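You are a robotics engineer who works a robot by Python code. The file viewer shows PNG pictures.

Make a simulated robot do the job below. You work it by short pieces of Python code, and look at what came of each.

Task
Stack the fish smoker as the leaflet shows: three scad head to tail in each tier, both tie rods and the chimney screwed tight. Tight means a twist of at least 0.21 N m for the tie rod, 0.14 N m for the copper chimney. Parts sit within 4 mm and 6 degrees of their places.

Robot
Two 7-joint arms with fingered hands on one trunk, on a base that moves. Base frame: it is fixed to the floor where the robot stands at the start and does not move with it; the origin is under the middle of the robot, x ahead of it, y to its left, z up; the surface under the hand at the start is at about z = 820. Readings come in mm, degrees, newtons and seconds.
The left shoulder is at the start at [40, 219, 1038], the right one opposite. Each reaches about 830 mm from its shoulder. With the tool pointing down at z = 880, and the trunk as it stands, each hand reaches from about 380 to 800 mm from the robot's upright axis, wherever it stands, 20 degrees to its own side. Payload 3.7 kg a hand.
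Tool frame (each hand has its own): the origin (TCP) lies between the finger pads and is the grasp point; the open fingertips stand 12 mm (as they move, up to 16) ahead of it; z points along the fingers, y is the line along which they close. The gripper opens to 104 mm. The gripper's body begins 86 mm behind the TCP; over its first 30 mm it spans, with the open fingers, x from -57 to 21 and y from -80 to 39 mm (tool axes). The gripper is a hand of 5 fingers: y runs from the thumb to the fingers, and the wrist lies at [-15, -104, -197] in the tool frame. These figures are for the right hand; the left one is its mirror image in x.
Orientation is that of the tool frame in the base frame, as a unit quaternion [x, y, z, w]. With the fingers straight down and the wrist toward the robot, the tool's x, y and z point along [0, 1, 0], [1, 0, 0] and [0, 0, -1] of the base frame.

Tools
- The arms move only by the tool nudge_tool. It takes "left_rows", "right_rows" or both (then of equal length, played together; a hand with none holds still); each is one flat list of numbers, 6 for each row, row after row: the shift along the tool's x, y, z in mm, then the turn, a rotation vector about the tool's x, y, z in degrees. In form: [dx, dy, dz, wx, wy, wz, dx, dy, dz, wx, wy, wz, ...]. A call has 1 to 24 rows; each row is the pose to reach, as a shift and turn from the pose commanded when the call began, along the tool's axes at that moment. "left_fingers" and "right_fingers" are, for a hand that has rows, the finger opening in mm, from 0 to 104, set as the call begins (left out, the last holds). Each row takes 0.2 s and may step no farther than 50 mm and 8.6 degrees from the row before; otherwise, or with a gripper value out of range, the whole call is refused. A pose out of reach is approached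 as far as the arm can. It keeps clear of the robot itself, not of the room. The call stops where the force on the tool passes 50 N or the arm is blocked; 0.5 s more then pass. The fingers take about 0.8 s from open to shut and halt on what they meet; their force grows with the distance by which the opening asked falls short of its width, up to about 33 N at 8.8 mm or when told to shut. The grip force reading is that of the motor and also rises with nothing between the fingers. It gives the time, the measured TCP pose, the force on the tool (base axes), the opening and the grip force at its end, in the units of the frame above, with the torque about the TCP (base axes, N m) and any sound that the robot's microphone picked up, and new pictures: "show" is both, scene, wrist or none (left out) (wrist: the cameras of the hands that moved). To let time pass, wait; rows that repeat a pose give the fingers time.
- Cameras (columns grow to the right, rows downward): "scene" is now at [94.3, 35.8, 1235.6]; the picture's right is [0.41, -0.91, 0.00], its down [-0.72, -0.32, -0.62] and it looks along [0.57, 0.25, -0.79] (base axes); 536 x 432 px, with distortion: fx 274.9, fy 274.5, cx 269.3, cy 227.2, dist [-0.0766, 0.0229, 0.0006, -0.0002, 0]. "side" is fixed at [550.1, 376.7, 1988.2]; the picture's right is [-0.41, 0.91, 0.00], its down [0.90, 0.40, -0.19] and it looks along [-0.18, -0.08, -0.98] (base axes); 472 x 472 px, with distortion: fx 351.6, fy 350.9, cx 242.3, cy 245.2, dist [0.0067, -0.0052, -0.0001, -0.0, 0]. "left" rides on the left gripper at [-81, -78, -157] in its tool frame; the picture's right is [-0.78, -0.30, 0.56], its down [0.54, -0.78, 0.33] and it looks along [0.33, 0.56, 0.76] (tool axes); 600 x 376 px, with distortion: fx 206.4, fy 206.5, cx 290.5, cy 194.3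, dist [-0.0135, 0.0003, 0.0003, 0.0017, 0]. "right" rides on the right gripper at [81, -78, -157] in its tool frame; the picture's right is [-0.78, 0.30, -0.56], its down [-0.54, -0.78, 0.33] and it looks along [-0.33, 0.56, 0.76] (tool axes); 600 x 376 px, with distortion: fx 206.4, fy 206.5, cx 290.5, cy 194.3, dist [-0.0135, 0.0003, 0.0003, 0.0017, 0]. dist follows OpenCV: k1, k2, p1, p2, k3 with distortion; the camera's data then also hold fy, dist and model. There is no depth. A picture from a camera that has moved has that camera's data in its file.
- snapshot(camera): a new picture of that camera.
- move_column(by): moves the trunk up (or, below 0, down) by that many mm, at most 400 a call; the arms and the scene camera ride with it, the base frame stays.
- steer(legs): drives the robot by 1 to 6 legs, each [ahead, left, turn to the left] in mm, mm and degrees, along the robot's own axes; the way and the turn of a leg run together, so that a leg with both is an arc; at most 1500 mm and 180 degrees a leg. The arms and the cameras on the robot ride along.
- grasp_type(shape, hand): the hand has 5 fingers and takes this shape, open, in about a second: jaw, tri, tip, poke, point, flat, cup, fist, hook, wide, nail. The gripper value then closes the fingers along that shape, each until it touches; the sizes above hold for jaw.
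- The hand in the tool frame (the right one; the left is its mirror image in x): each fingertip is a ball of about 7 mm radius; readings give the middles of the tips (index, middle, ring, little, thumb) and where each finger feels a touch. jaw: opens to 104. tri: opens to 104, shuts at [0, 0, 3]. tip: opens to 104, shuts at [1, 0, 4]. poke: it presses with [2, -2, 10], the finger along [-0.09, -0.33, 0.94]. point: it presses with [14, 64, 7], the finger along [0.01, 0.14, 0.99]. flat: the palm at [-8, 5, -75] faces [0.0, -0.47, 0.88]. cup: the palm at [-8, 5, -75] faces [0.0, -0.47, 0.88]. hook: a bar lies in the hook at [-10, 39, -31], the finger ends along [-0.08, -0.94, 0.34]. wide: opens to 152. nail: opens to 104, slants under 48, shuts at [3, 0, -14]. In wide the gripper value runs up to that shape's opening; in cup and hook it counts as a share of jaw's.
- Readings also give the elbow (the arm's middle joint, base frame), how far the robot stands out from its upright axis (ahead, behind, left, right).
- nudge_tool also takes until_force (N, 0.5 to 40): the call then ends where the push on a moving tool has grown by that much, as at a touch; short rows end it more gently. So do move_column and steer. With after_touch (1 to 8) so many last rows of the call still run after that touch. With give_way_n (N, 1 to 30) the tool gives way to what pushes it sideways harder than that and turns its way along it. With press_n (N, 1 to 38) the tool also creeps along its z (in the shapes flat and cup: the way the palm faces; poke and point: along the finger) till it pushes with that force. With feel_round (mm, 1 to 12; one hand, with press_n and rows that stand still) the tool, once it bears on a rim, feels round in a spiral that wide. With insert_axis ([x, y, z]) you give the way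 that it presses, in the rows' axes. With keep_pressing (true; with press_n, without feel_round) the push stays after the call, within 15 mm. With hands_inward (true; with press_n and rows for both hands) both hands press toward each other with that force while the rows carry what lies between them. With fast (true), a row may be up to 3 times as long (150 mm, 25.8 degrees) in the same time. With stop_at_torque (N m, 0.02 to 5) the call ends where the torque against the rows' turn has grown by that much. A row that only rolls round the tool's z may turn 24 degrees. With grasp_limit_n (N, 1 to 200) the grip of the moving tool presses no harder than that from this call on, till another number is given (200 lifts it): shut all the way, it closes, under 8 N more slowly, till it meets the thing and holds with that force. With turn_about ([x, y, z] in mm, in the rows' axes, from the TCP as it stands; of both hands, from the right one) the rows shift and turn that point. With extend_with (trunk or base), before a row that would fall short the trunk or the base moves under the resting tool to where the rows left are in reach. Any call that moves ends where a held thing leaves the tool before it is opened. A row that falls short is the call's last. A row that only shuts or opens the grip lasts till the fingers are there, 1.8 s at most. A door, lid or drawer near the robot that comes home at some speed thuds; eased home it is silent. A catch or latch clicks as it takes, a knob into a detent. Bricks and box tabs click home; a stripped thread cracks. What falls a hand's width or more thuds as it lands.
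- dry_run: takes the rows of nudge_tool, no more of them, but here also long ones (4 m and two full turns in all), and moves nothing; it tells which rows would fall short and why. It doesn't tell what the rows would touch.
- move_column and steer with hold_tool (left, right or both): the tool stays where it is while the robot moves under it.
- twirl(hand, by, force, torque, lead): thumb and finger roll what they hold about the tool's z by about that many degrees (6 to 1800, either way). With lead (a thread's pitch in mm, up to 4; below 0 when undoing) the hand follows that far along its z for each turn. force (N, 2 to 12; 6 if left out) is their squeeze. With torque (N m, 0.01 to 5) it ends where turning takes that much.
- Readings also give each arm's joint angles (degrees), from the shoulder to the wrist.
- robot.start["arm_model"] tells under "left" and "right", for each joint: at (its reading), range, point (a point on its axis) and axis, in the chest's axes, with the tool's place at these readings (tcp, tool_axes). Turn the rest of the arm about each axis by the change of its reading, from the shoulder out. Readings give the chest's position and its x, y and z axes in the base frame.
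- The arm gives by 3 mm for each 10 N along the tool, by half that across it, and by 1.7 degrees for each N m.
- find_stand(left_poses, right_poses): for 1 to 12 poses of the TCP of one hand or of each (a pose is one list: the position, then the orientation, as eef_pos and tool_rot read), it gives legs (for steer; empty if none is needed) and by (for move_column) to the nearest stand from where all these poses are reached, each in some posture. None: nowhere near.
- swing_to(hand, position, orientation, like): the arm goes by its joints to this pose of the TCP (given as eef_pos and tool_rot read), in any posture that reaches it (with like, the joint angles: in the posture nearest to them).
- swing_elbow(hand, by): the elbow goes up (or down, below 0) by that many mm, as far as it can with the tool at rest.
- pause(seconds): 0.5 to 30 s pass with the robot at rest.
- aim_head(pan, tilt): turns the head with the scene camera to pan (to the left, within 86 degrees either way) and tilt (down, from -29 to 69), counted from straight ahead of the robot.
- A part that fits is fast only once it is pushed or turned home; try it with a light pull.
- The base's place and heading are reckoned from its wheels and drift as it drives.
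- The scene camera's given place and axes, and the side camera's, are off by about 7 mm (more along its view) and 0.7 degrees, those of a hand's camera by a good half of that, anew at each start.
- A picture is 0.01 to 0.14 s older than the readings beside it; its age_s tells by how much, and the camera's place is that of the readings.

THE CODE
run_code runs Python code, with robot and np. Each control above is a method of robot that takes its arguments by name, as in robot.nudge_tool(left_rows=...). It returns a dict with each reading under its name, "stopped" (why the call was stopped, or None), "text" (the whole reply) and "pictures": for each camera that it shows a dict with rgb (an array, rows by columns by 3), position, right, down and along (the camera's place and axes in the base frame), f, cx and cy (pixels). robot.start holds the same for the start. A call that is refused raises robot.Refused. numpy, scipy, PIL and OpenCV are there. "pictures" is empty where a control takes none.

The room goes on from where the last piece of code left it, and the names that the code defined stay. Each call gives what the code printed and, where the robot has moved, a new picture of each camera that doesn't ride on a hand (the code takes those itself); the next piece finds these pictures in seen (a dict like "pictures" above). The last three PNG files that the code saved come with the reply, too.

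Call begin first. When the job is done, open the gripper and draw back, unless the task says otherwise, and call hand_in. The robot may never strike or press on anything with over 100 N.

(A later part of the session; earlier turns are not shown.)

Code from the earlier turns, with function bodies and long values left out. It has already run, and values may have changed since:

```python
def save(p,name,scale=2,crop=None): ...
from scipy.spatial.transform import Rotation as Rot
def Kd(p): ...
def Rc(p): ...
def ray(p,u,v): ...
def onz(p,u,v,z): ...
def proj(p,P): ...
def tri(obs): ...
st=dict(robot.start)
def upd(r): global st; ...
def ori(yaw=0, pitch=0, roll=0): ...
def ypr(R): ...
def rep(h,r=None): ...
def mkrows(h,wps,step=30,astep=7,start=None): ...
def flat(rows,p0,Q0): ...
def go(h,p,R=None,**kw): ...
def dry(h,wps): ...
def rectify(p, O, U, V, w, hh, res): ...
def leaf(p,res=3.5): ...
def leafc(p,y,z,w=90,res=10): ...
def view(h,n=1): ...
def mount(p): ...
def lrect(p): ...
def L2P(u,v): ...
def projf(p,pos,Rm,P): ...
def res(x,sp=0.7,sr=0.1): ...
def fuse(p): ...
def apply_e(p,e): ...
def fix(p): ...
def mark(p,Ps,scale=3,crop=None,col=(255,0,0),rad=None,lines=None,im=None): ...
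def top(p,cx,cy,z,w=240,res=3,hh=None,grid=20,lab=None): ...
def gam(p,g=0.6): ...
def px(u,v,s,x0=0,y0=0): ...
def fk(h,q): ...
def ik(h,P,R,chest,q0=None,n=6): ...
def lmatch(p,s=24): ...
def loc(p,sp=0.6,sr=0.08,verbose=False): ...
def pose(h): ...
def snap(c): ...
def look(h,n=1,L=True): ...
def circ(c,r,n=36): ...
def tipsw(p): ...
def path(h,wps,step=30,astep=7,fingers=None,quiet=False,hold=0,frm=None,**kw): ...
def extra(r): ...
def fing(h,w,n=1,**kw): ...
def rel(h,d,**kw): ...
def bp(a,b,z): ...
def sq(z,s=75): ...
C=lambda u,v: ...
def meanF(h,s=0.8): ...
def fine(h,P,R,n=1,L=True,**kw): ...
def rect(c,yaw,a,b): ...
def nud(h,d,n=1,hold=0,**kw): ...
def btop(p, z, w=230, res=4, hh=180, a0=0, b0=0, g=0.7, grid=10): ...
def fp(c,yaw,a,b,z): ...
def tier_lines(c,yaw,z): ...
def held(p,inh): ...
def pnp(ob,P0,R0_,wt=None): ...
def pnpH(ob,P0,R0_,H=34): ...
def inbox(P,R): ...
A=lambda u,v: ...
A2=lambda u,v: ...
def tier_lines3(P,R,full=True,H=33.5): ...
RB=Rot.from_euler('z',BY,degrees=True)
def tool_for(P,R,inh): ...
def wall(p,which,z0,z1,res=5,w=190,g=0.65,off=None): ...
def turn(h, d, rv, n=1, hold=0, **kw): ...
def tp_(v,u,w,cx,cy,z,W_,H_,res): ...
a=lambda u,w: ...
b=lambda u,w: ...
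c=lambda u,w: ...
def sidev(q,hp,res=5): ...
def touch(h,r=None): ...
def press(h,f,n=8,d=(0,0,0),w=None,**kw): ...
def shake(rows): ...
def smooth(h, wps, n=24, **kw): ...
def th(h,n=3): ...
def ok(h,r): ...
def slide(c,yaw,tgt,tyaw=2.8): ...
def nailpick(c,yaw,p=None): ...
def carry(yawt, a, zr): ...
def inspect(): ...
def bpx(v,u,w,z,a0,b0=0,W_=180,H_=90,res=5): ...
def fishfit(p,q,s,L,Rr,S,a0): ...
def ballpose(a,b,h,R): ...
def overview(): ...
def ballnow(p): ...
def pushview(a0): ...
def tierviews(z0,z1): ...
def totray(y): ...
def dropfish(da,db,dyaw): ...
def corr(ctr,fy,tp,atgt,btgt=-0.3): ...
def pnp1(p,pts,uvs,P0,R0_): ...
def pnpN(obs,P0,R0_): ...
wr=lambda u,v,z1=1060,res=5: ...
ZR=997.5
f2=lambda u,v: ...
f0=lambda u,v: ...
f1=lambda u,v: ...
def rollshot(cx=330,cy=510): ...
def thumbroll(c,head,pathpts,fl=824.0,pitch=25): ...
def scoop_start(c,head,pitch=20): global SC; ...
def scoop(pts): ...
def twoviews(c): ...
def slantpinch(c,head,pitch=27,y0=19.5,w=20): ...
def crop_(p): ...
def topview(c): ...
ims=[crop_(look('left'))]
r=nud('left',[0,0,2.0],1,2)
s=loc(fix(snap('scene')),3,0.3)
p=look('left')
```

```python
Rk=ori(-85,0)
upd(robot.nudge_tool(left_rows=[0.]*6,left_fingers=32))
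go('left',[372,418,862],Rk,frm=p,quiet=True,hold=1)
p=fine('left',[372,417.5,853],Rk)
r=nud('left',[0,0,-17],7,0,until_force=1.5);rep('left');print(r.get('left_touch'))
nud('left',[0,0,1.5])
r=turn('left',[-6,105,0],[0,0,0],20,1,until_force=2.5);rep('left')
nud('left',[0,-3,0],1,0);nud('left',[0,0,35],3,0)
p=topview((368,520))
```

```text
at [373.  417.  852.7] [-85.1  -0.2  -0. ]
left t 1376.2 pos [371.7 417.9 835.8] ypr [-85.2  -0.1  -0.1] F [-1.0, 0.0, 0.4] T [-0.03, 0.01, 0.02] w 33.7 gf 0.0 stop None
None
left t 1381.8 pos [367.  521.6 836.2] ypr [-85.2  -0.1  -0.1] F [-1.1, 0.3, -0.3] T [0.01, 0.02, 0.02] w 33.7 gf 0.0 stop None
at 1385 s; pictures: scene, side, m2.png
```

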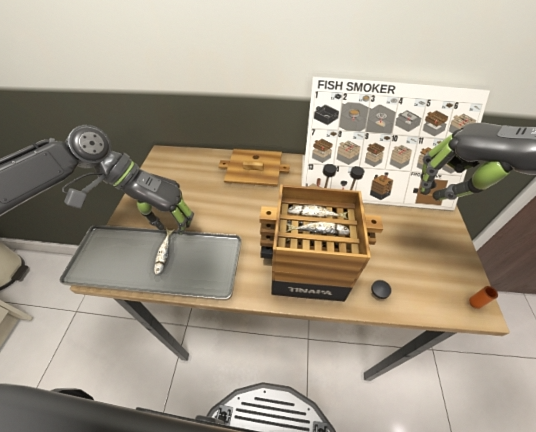

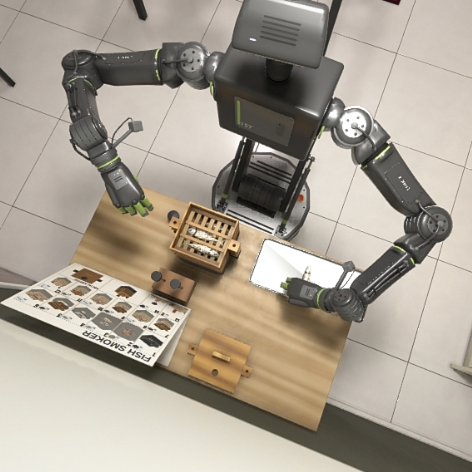

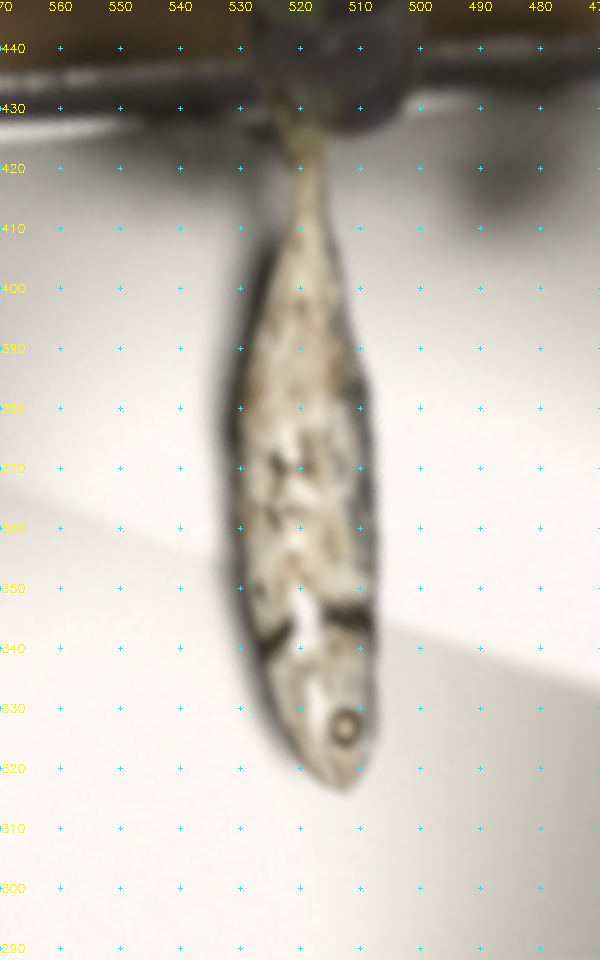

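```python
Rk=ori(-87,0)
go('left',[366,519,860],Rk,frm=p,quiet=True,hold=1)
p=fine('left',[366,519,850],Rk)
r=nud('left',[0,0,-14],6,0,until_force=1.5);nud('left',[0,0,0.5])
r=upd(robot.nudge_tool(left_rows=[0.]*18,left_fingers=0,grasp_limit_n=2));print(st['left_gripper_width'],r.get('left_touch'),meanF('left'))
r=turn('left',[-13,0,1],[0,0,0],4,1);print(r.get('left_touch'))
upd(robot.nudge_tool(left_rows=[0.]*18,left_fingers=34));nud('left',[0,0,30],3,0)
p=scoop_start((353,519),3)
p=scoop([(21,8),(18,9.5),(14,12),(11,14.5)])
nud('left',[0,4,0],1,0);nud('left',[0,0,35],3,0)
upd(robot.nudge_tool(left_rows=[0.]*6,left_fingers=22))
p=topview((360,512))
```

```text
at [365.6 518.9 850.1] [-87.   -0.3  -0. ]
21.5 [[-8.3, 11.2, 6.3], [7.6, 11.4, 2.6], None, None, [-0.5, -11.8, 1.5]] [-0.1  0.1  0.5]
[[-7.7, 11.2, 7.2], [8.3, 11.0, 2.7], None, None, [-1.1, -13.3, 3.6]]
at [353.5 510.9 855.3] [-87.1  20.3  -0. ]
   > stopped in row 6 (left hand): the force on the tool changed by as much as was asked; the commanded pose now lies on the row's line, as far along as the tool got
touch [352.8 545.4 834.2] None [-0.4, -0.3, 1.0]
20.4 8.4 [0.6, -0.5, 0.4]
18.7 9.5 [-0.6, 0.2, -0.4]
14.6 11.0 [0.2, 0.9, -0.3]
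9.9 15.4 [-0.5, 0.1, -1.0]
at 1414 s; pictures: scene, side, m1.png, m2.png
```

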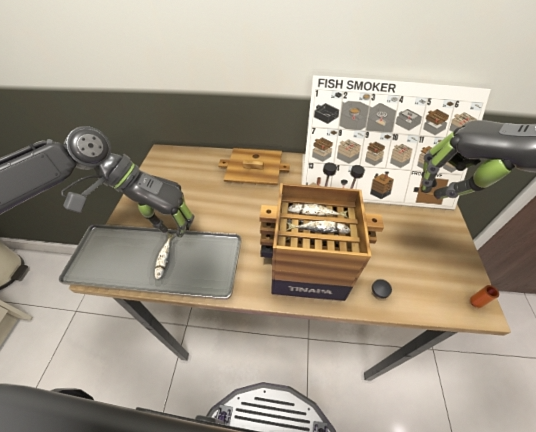

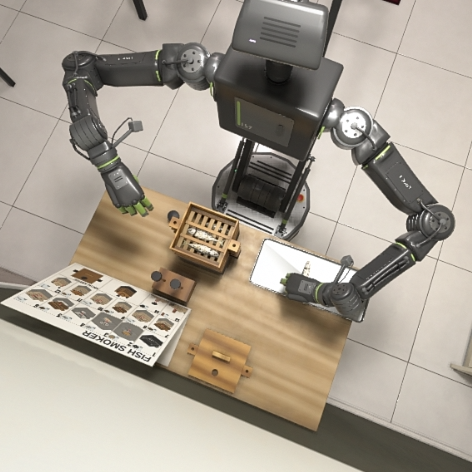

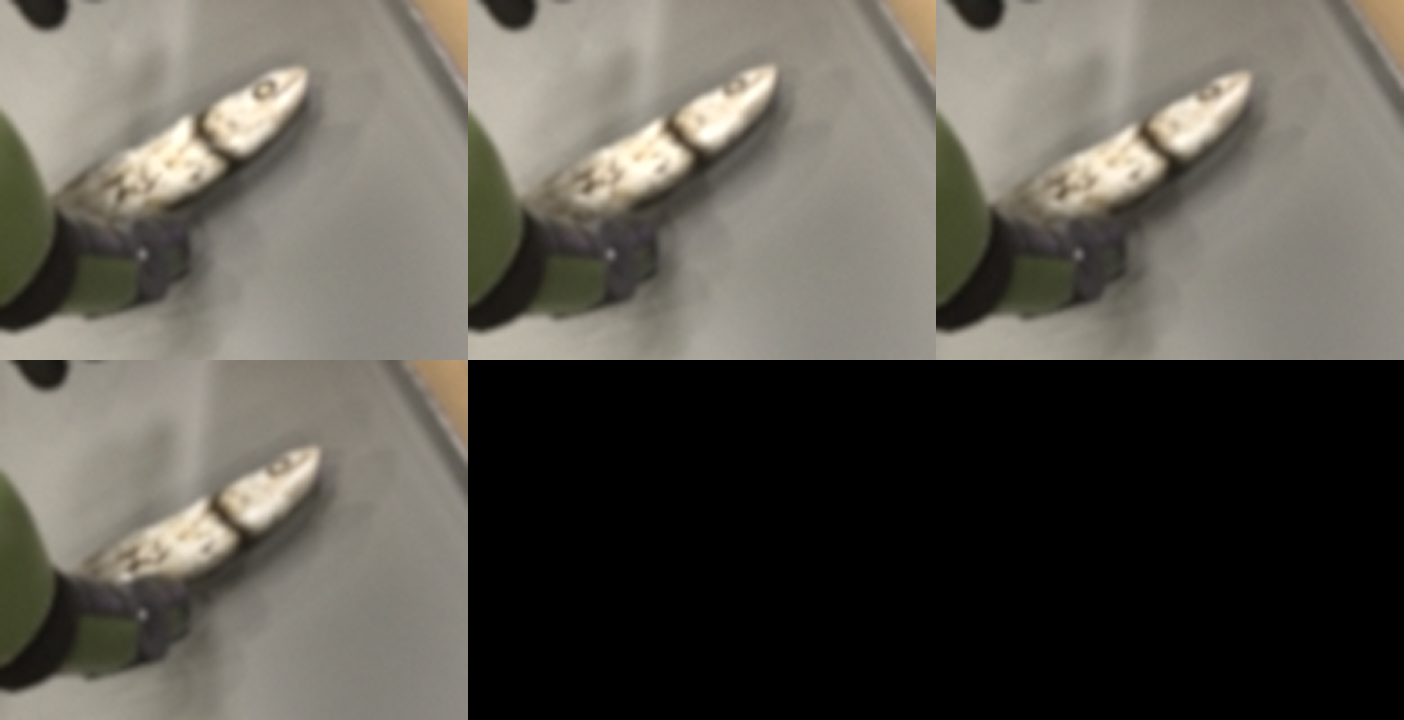

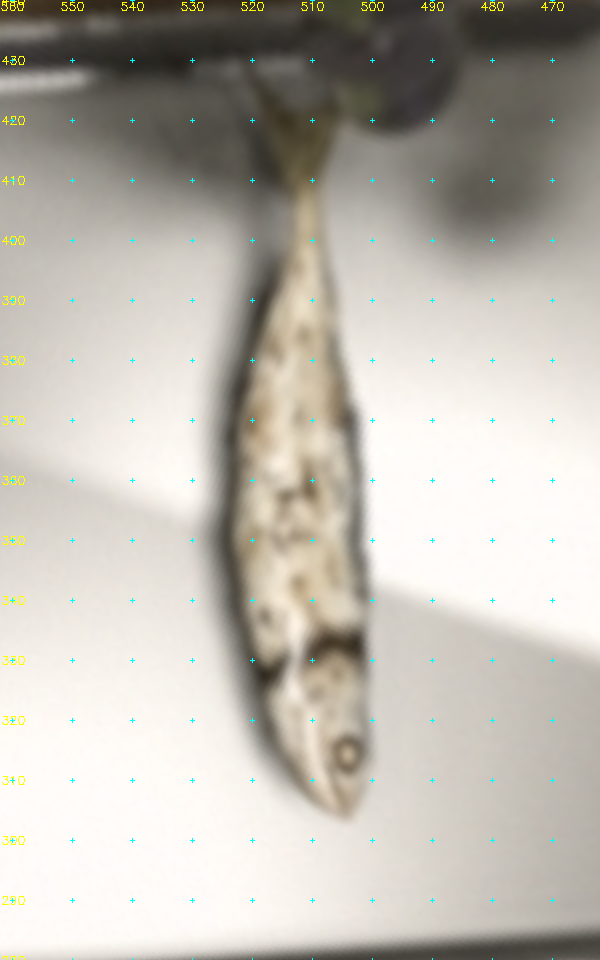

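```python
p=slantpinch((353.5,512.5),3,pitch=19,y0=18.5,w=21)
ax=Rot.from_euler('z',-87,degrees=True).apply([0,1,0]);fd=Rot.from_euler('z',-87,degrees=True).apply([1,0,0])
ims=[crop_(p)];dz=2.0
for i in range(8):
    r=turn('left',fd*6+[0,0,dz],ax*9.5,3,1);F=st['left_wrist_force'][2];print(pose('left')[0],ypr(pose('left')[1]),st['left_gripper_width'],st['left_wrist_force'],r.get('left_touch'))
    ims.append(crop_(look('left')))
    dz=float(np.clip((F-3.0)*0.4,-1,1.5))+([1.7,0.9,0.3,0,0,0,0,0][i])
    if r.get('left_touch') is None or F>10 or r['stopped'] or ypr(pose('left')[1])[1]<-46: break
while len(ims)%4: ims.append(ims[-1]*0)
save(np.vstack([np.hstack(ims[i:i+4]) for i in range(0,len(ims),4)]),'m1.png',0.55)
```

```text
at [352.4 513.9 855.5] [-87.3  19.1  -0.1]
left t 1421.2 pos [354.8 513.6 842.7] ypr [-86.9  19.2  -0.1] F [0.1, 0.2, 0.0] T [0.01, 0.0, 0.01] w 22.4 gf 0.0 stop stopped in row 11 (left hand): the force on the tool changed by as much as was asked; the commanded pose now lies on the row's line, as far along as the tool got
   > stopped in row 11 (left hand): the force on the tool changed by as much as was asked; the commanded pose now lies on the row's line, as far along as the tool got
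touch [[345.9 496.2 844.7]
 [364.4 496.7 845.2]
 [353.3 529.6 834.7]] None [0.0, -0.5, -1.2]
10.5 [[-8.9, 7.6, 6.9], [5.9, 10.2, 11.5], None, None, [0.4, -5.9, 3.8]]
[354.9 506.1 845. ] [-86.9  10.   -0. ] 9.8 [0.4, 0.7, 2.4] [[-8.7, 7.7, 6.5], [4.7, 9.8, 11.4], None, None, [-0.3, -6.3, 4.5]]
[354.3 500.8 846.4] [-86.8   0.3   0.1] 10.0 [0.0, 0.2, 3.1] [[-8.7, 6.2, 6.6], [6.1, 7.2, 8.7], None, None, [-0.2, -5.8, 4.9]]
[355.5 495.4 848.1] [-87.2  -9.4   0.3] 8.9 [0.1, 0.9, 4.0] [[-8.7, 7.1, 6.3], [7.6, 7.0, 7.1], None, None, [1.3, -5.5, 6.3]]
[354.2 490.1 849.5] [-87.  -18.7   0. ] 10.2 [0.5, 0.7, 0.9] [[-9.0, 6.7, 6.1], [8.9, 6.3, 5.9], None, None, [0.9, -4.8, 5.1]]
[354.7 482.4 847.3] [-86.9 -28.1  -0.2] 9.8 [0.2, -0.3, -0.3] None
at 1432 s; pictures: scene, side, m1.png
```

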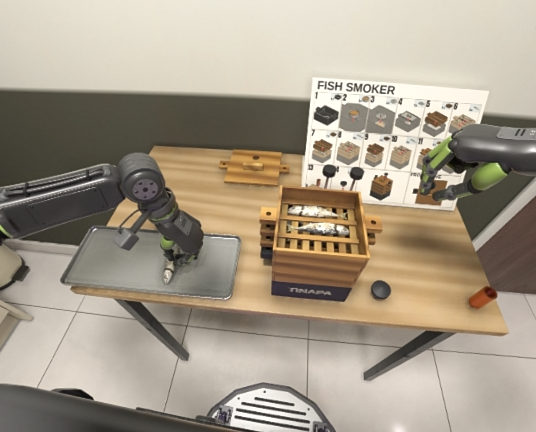

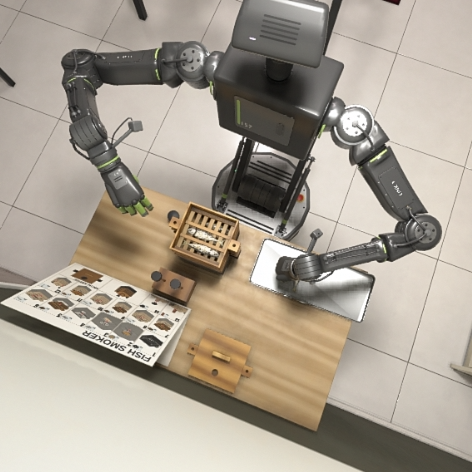

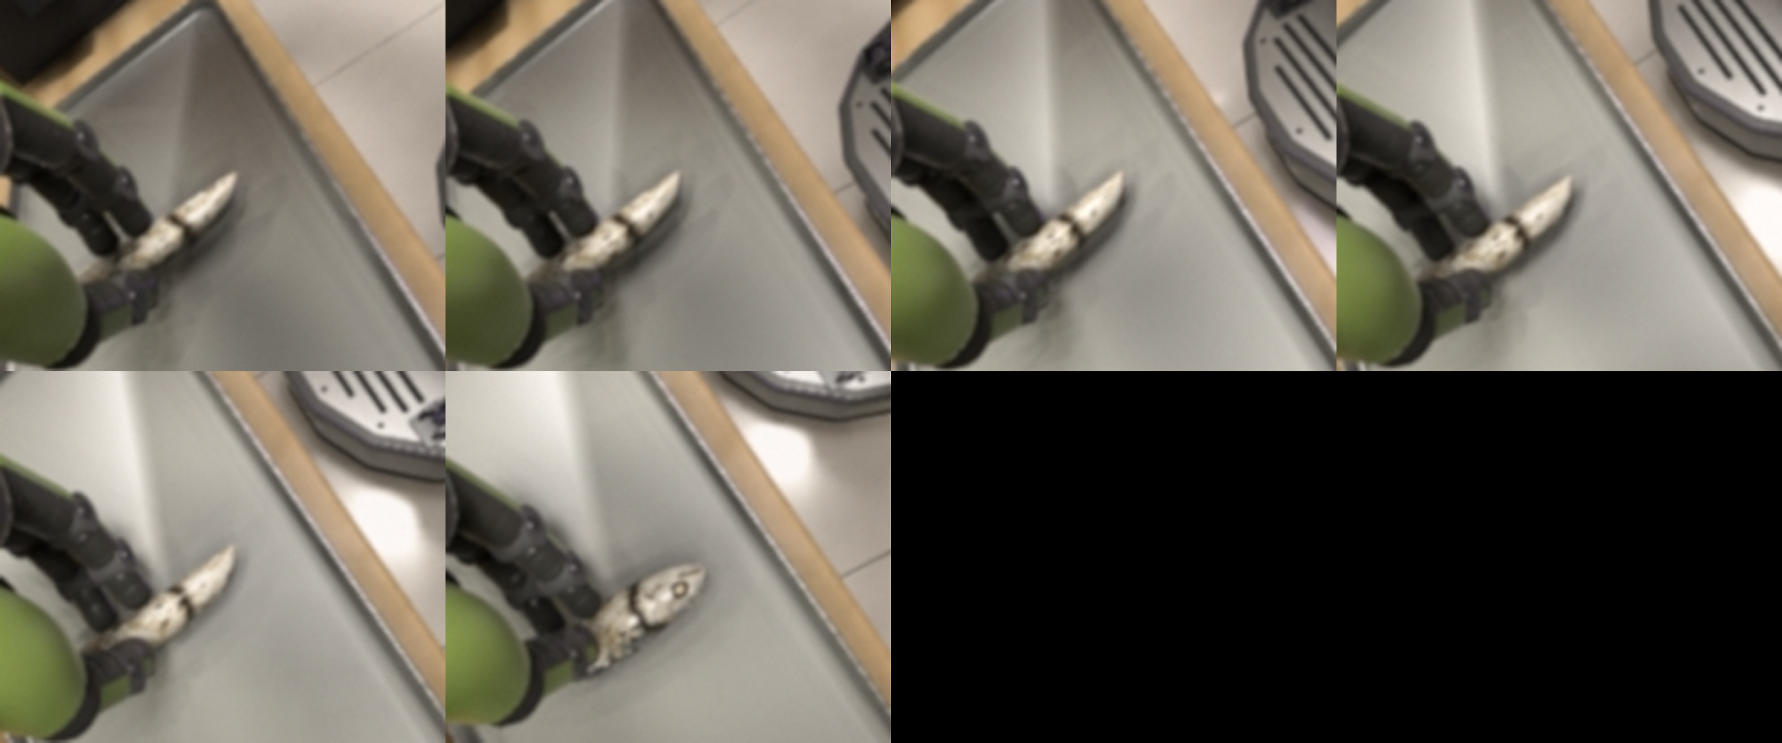

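```python
upd(robot.nudge_tool(left_rows=[0.]*6,left_fingers=20))
nud('left',[0,0,35],4,0)
go('left',[385,490,890],ori(-87,-10),quiet=True)
upd(robot.grasp_type(shape='nail',hand='left'));upd(robot.nudge_tool(left_rows=[0.]*12,left_fingers=38))
go('left',[415,455,885],ori(-87,0),quiet=True,hold=1)
p=look('left');save(top(p,360,490,826,100,6,hh=160,grid=10),'m2.png',1)
r=dry('left',[([380,520,880],ori(0,0)),([355,492,860],ori(93,0)),([355,492,816],ori(93,0)),([355,492,853],ori(93,0)),([385,460,855],ori(48,0)),([410,430,857],ori(2.8,0))])
```

```text
every row is in reach
left fingertips at the last pose, as now bent (base frame): [[436.0, 424.0, 872.0], [406.0, 434.0, 905.0], [402.0, 450.0, 913.0], [400.0, 462.0, 920.0], [383.0, 422.0, 872.0]]
at 1439 s; pictures: scene, side, m2.png
```

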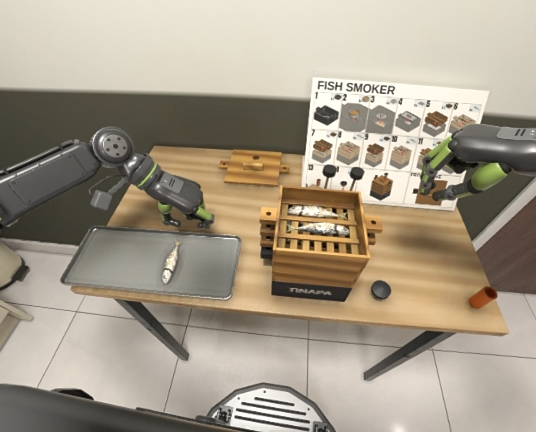

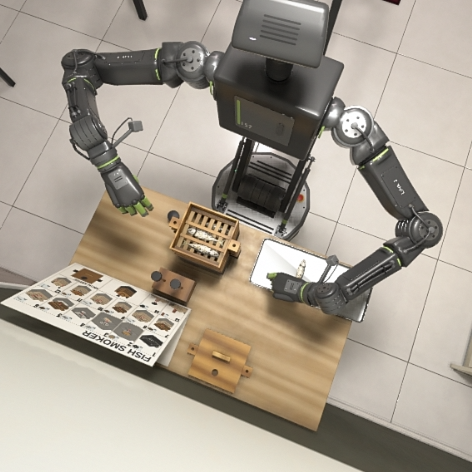

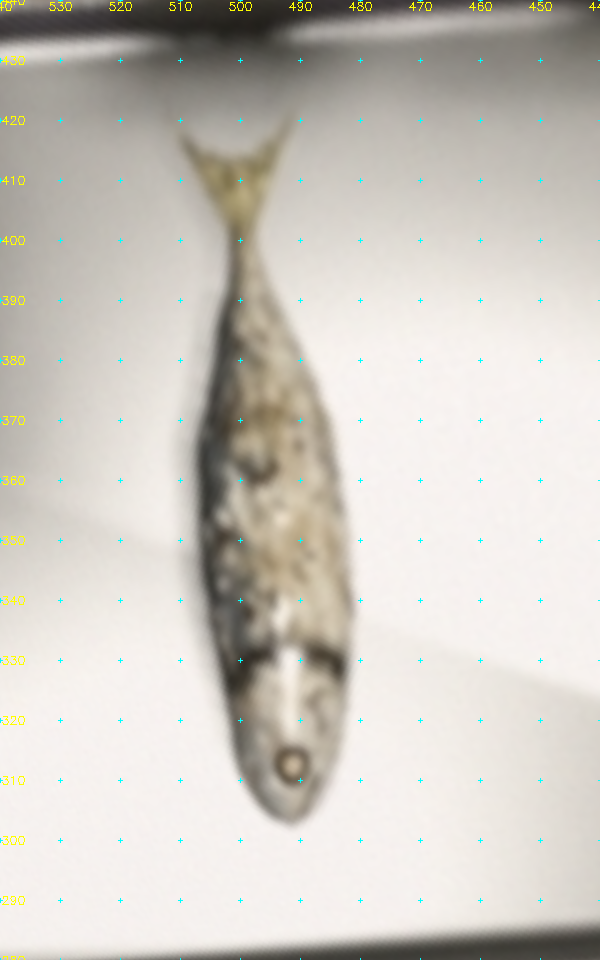

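```python
path('left',[([390,530,885],ori(0,0)),([352,500,870],ori(94.5,0))],hold=1)
pg=nailpick((349.9,495.5),184.5,None)
if pg is not None:
    if carry(2.8,-38,ZR):
        p,q=inspect()
```

```text
left t 1445.9 pos [353.2 501.3 871.2] ypr [94.4 -0.2  0.6] F [0.4, -0.2, 0.0] T [-0.02, -0.05, 0.05] w 37.1 gf 0.1 stop None
at [347.9 496.9 827.2] [94.9  0.4  0.2]
press [348.5 498.8 816.2] [0.4, -0.9, 4.2] 39.3 0.0 [[-5.3, 22.1, -6.9], None, None, None, None] None
press [348.8 498.3 816.4] [-0.6, 0.6, 3.2] 19.2 5.2 [[-4.5, 12.6, -12.3], None, None, None, [-1.7, -12.8, -15.2]] None
1457.7 [347.9 498.1 831.4] 18.8 4.8 [[-3.1, 11.0, -12.0], None, None, None, [-2.0, -14.0, -14.7]] None
1458.7 [[-2.8, 11.0, -11.7], [-2.0, -13.0, -15.3]] 18.8 5.6 [[-3.5, 15.3, -13.9], [-1.7, -19.7, -15.0]]
left t 1463.8 pos [410.  429.4 856.3] ypr [2.9 0.1 0.4] F [0.8, 0.6, 0.4] T [0.0, -0.01, -0.01] w 19.2 gf 5.2 stop None
   > left_touch: [[-3.2, 11.1, -13.3], -, -, -, [-2.3, -13.0, -14.8]]
left t 1468.5 pos [ 424.9  410.2 1012.4] ypr [ 3.   0.1 -0.2] F [1.1, 0.2, 0.2] T [0.01, 0.04, 0.0] w 18.9 gf 4.6 stop None
   > left_touch: [[-2.6, 11.1, -13.0], -, -, -, [-1.3, -12.3, -14.6]]
left t 1481.8 pos [ 351.4  196.4 1010.8] ypr [ 2.9 -0.2  0. ] F [0.2, 0.7, 0.4] T [-0.01, 0.01, 0.02] w 18.9 gf 5.0 stop None
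   > left_touch: [[-4.1, 11.0, -13.4], -, -, -, [-1.6, -13.7, -15.3]]
(array([ -37.9,   14.4, 1011.1]), array([0.2, 0.1, 0.1])) [ 0.7  0.1 -0.1 -0.1 -0.   0.1]
at 1483 s; pictures: scene, side, m2.png
```

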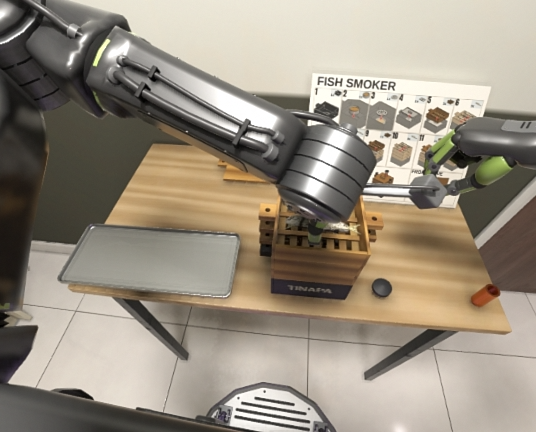

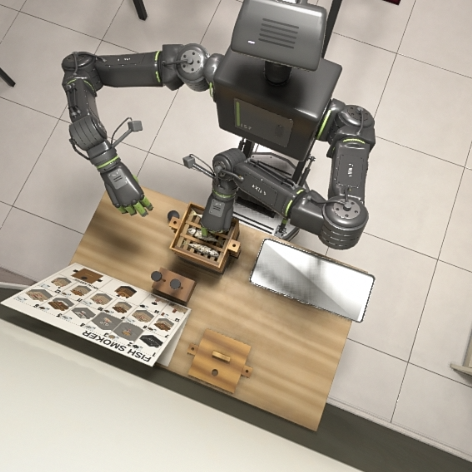

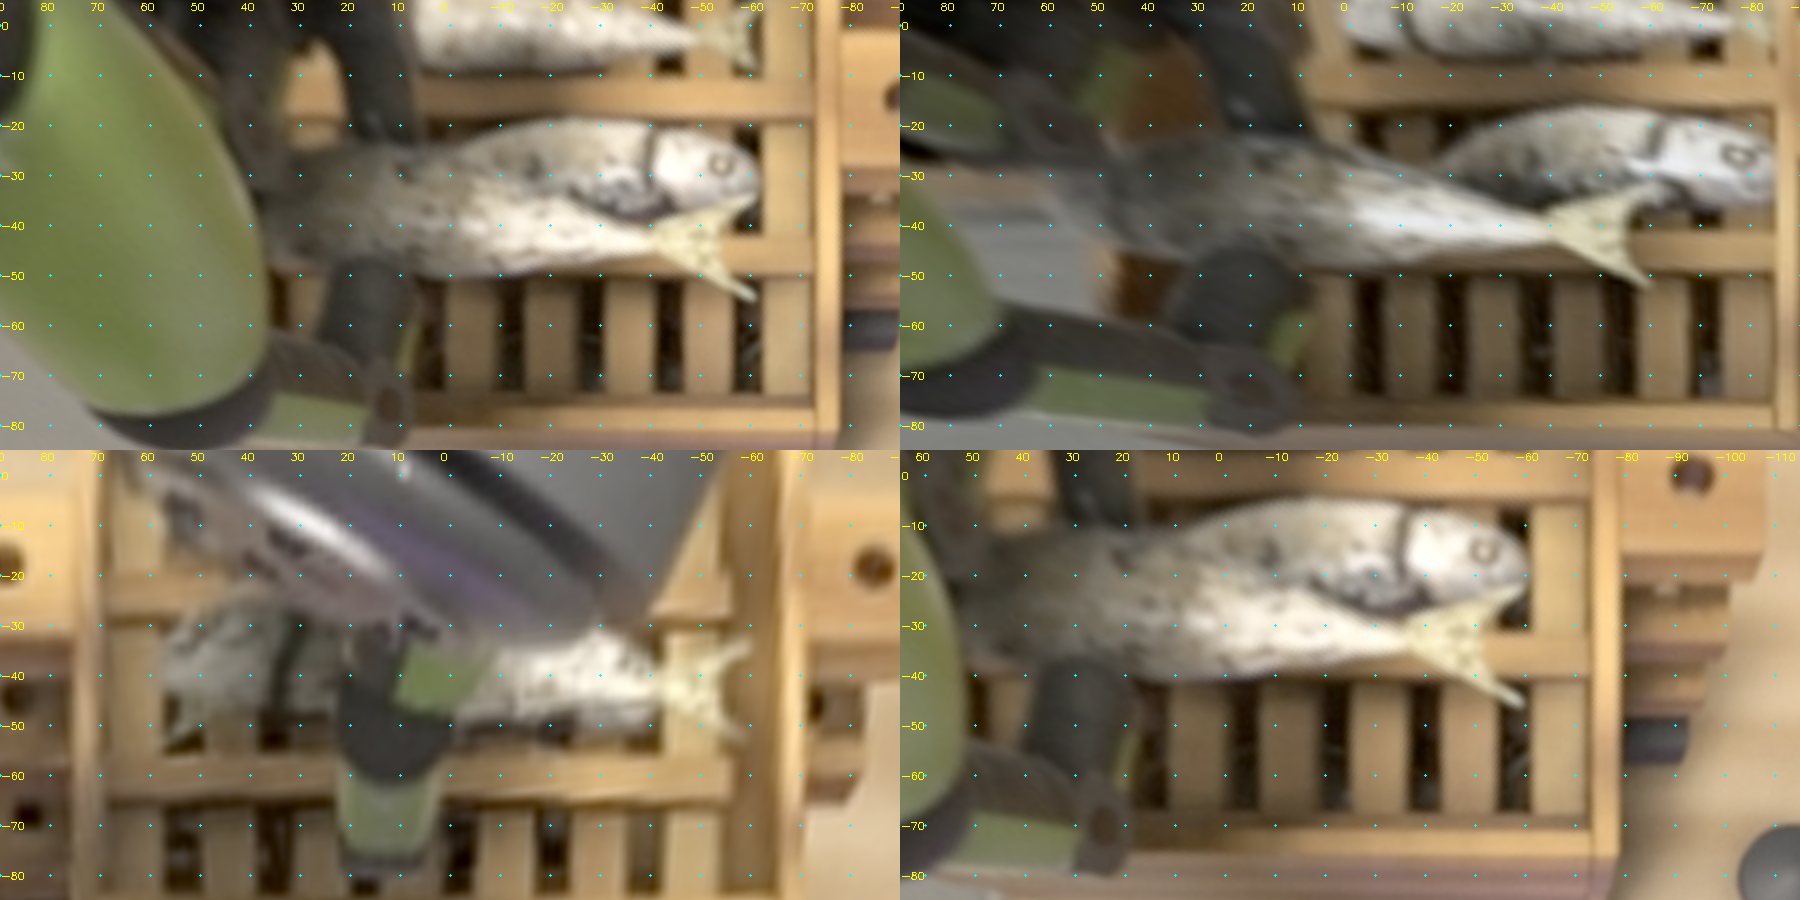

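```python
s=loc(fix(snap('scene')),3,0.3)
ctr,fy=fishfit(p,q,s,(650,240),(1546,231),(655,690),-40)
c_=corr(ctr,fy,p['tp'],-41.6,-0.5);print(c_)
p=dropfish(*c_)
```

```text
1483.8 [[-3.5, 10.9, -12.0], [-3.4, -13.6, -14.2]] 18.1 4.4 [[-2.6, 15.6, -13.8], [-2.2, -18.2, -13.7]]
ped [ -43.   -40.5 1020.1] [0.6 1.1 0.7] grip [ -39.2   10.9 1024.3] len 51.54671384737099 yaw -4.139989768201479 centre [ -40.1   -0.6 1023.3]
(np.float64(0.7929865800287814), np.float64(0.1562866236689544), np.float64(1.8399897682014794))
   > stopped in row 11 (left hand): the force on the tool changed by as much as was asked; the commanded pose now lies on the row's line, as far along as the tool go
[[-2.1, 10.9, -12.5], None, None, None, [-2.2, -16.1, -14.2]]
(array([-35.9,  14.3, 989.7]), array([  91.6,   -0.2, -179.7]))
None [-0.1, 0.5, 0.3] 32.4 None
left t 1494.0 pos [ 408.2  243.6 1049.7] ypr [ 3.4  0.1 -0.1] F [0.0, 0.4, 0.1] T [-0.03, 0.0, 0.02] w 32.3 gf 0.0 stop None
at 1495 s; pictures: scene, side, m2.png
```

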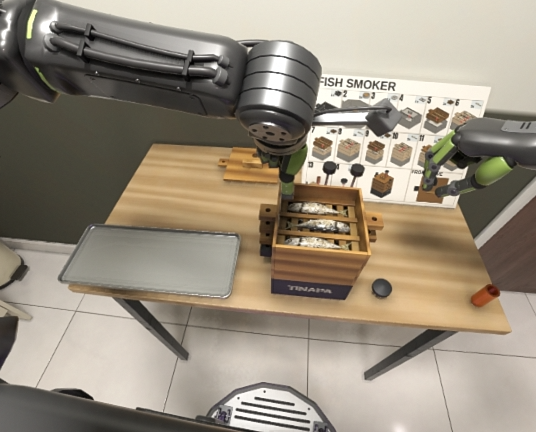

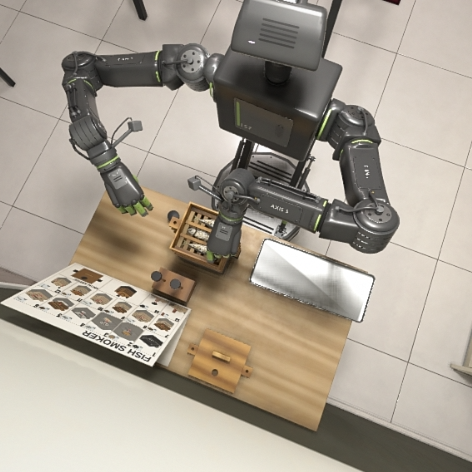

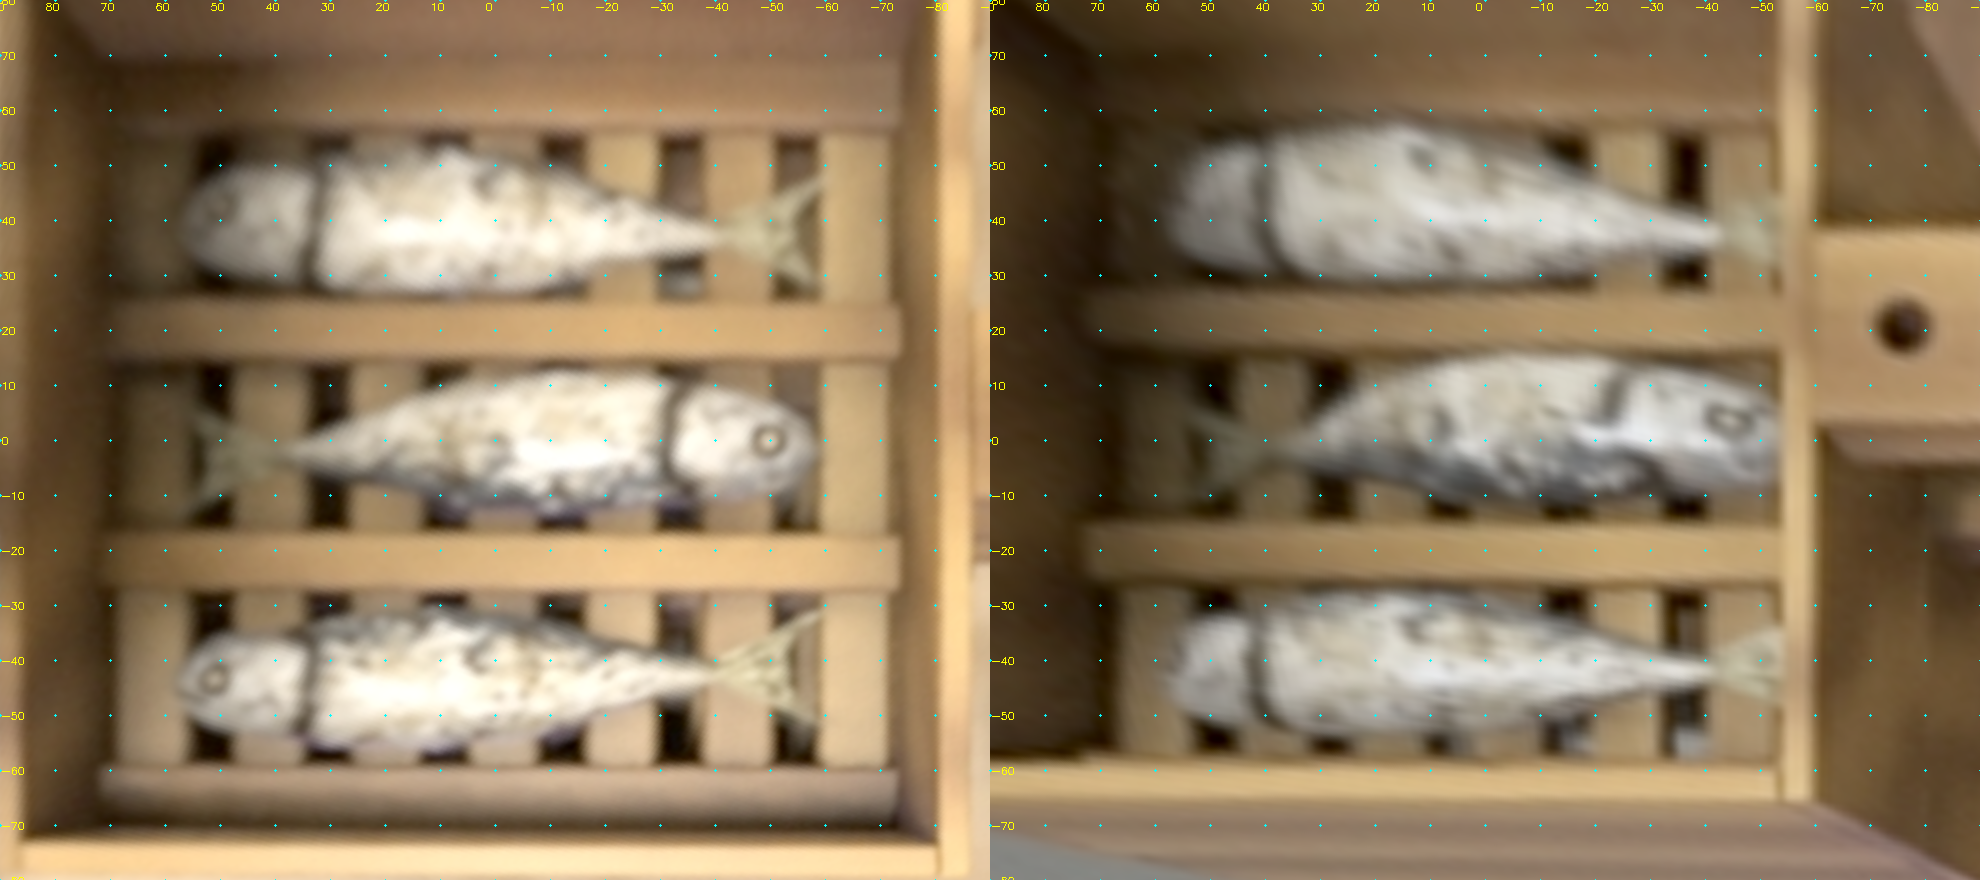

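```python
upd(robot.grasp_type(shape='tip',hand='left'))
r=upd(robot.nudge_tool(left_rows=[0.]*12,left_fingers=1,grasp_limit_n=3))
tipc=np.mean([look('left')['tips'][i] for i in (0,4)],0);print(tipc)
Rp=Rot.from_rotvec(RB.apply([0,-8,0]),degrees=True)*ori(-87.2,0)
smooth('left',[(ballpose(18,12,62,Rp),Rp)],n=16)
p=fine('left',ballpose(18,12,40,Rp),Rp)
r=go('left',ballpose(18,12,17,Rp),Rp,frm=p,step=4,until_force=1.2,quiet=True)
ims=[pushview(40)]
if not r['stopped']:
    for d in (3,1.5):
        nud('left',RB.apply([d,0,0]),2,1);ims.append(pushview(40))
save(np.vstack(ims),'m2.png',1)
```

```text
[-1.  -1.8  2.9]
left t 1504.3 pos [ 408.1  194.6 1027.9] ypr [-87.6   0.3   7.7] F [0.1, -0.5, 1.6] T [-0.01, -0.02, -0.01] w 0.1 gf 3.0 stop None
at [ 408.2  195.3 1007.3] [-87.1  -0.3   8.2]
[ 18.7  11.1 981. ] [0.1, 0.6, 0.3]
[ 20.4  11.3 980.9] [0.0, 0.4, 0.3]
[ 22.5  11.4 981.2] [0.5, 0.2, 0.0]
at 1512 s; pictures: scene, side, m2.png
```

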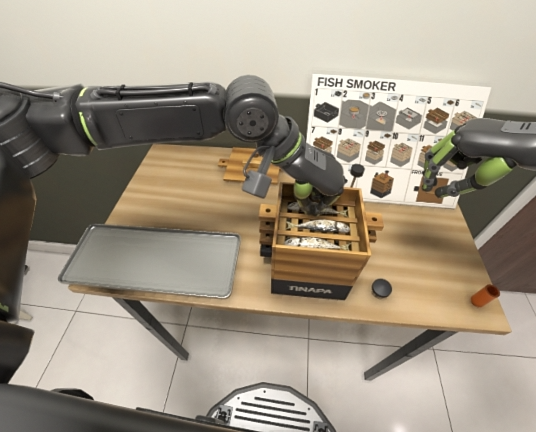

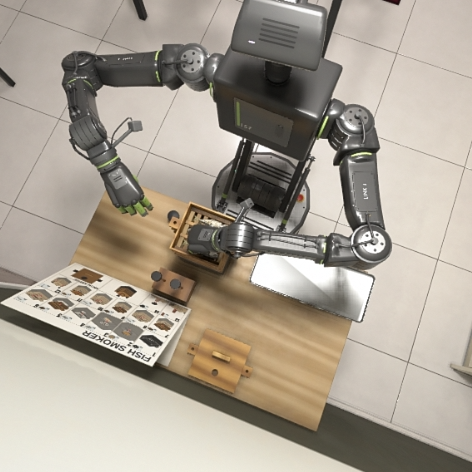

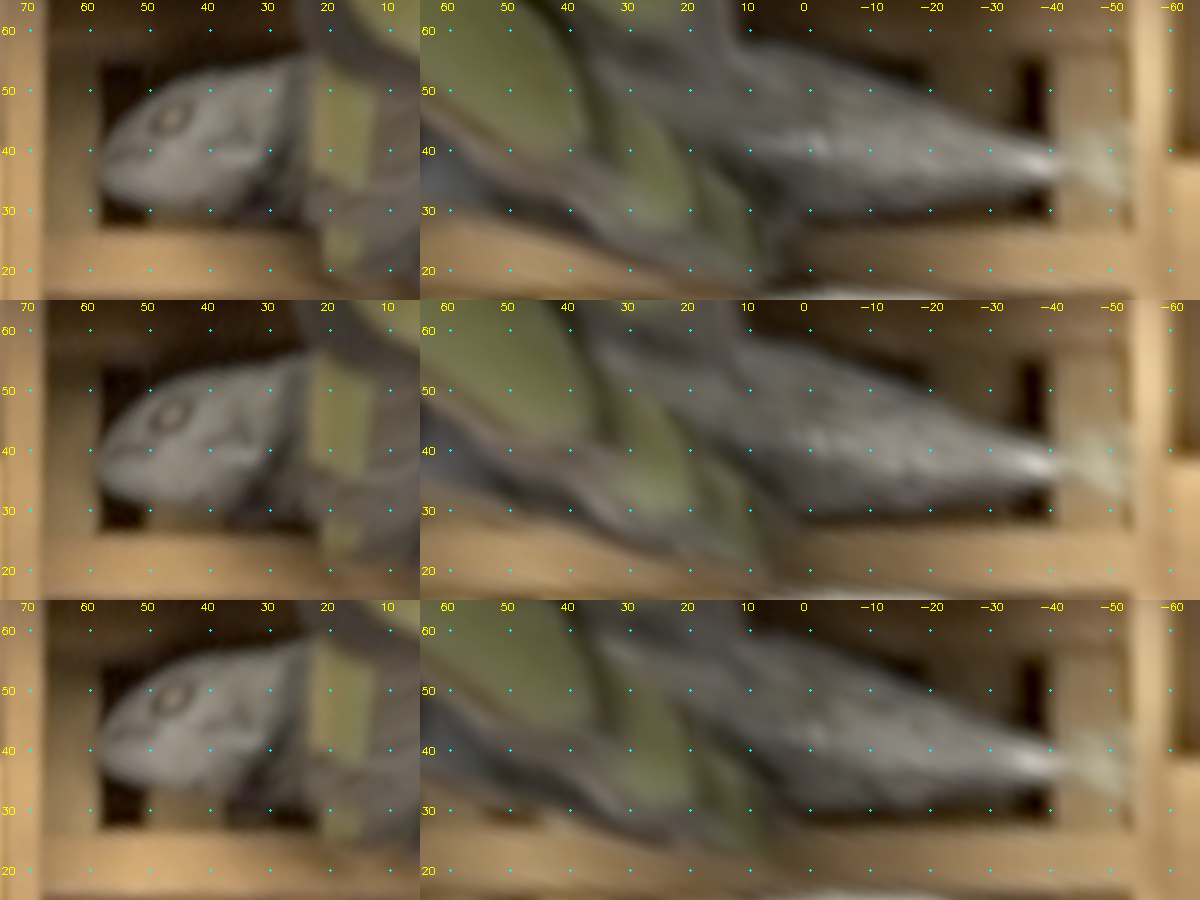

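```python
nud('left',RB.apply([-2.5,0,0]),1,0);nud('left',RB.apply([0,-17,0]),3,1)
ims=[pushview(40)]
for d in (3,1.3):
    nud('left',RB.apply([d,0,0]),2,1);ims.append(pushview(40))
save(np.vstack(ims),'m1.png',1)
nud('left',RB.apply([-3,0,0]),1,0);nud('left',[0,0,40],4,0)
p=overview()
```

```text
[ 19.5  -5.5 980.6] [1.2, -0.2, -0.4]
[ 22.9  -5.2 980.1] [0.3, 0.4, 0.6]
[ 24.6  -5.2 980.7] [0.4, 0.3, 0.7]
left t 1523.2 pos [ 408.   242.3 1049.4] ypr [ 2.3 -0.1  0.2] F [-0.3, -0.2, -0.6] T [0.02, -0.03, 0.0] w 0.1 gf 3.3 stop None
at 1524 s; pictures: scene, side, m1.png, m2.png
```

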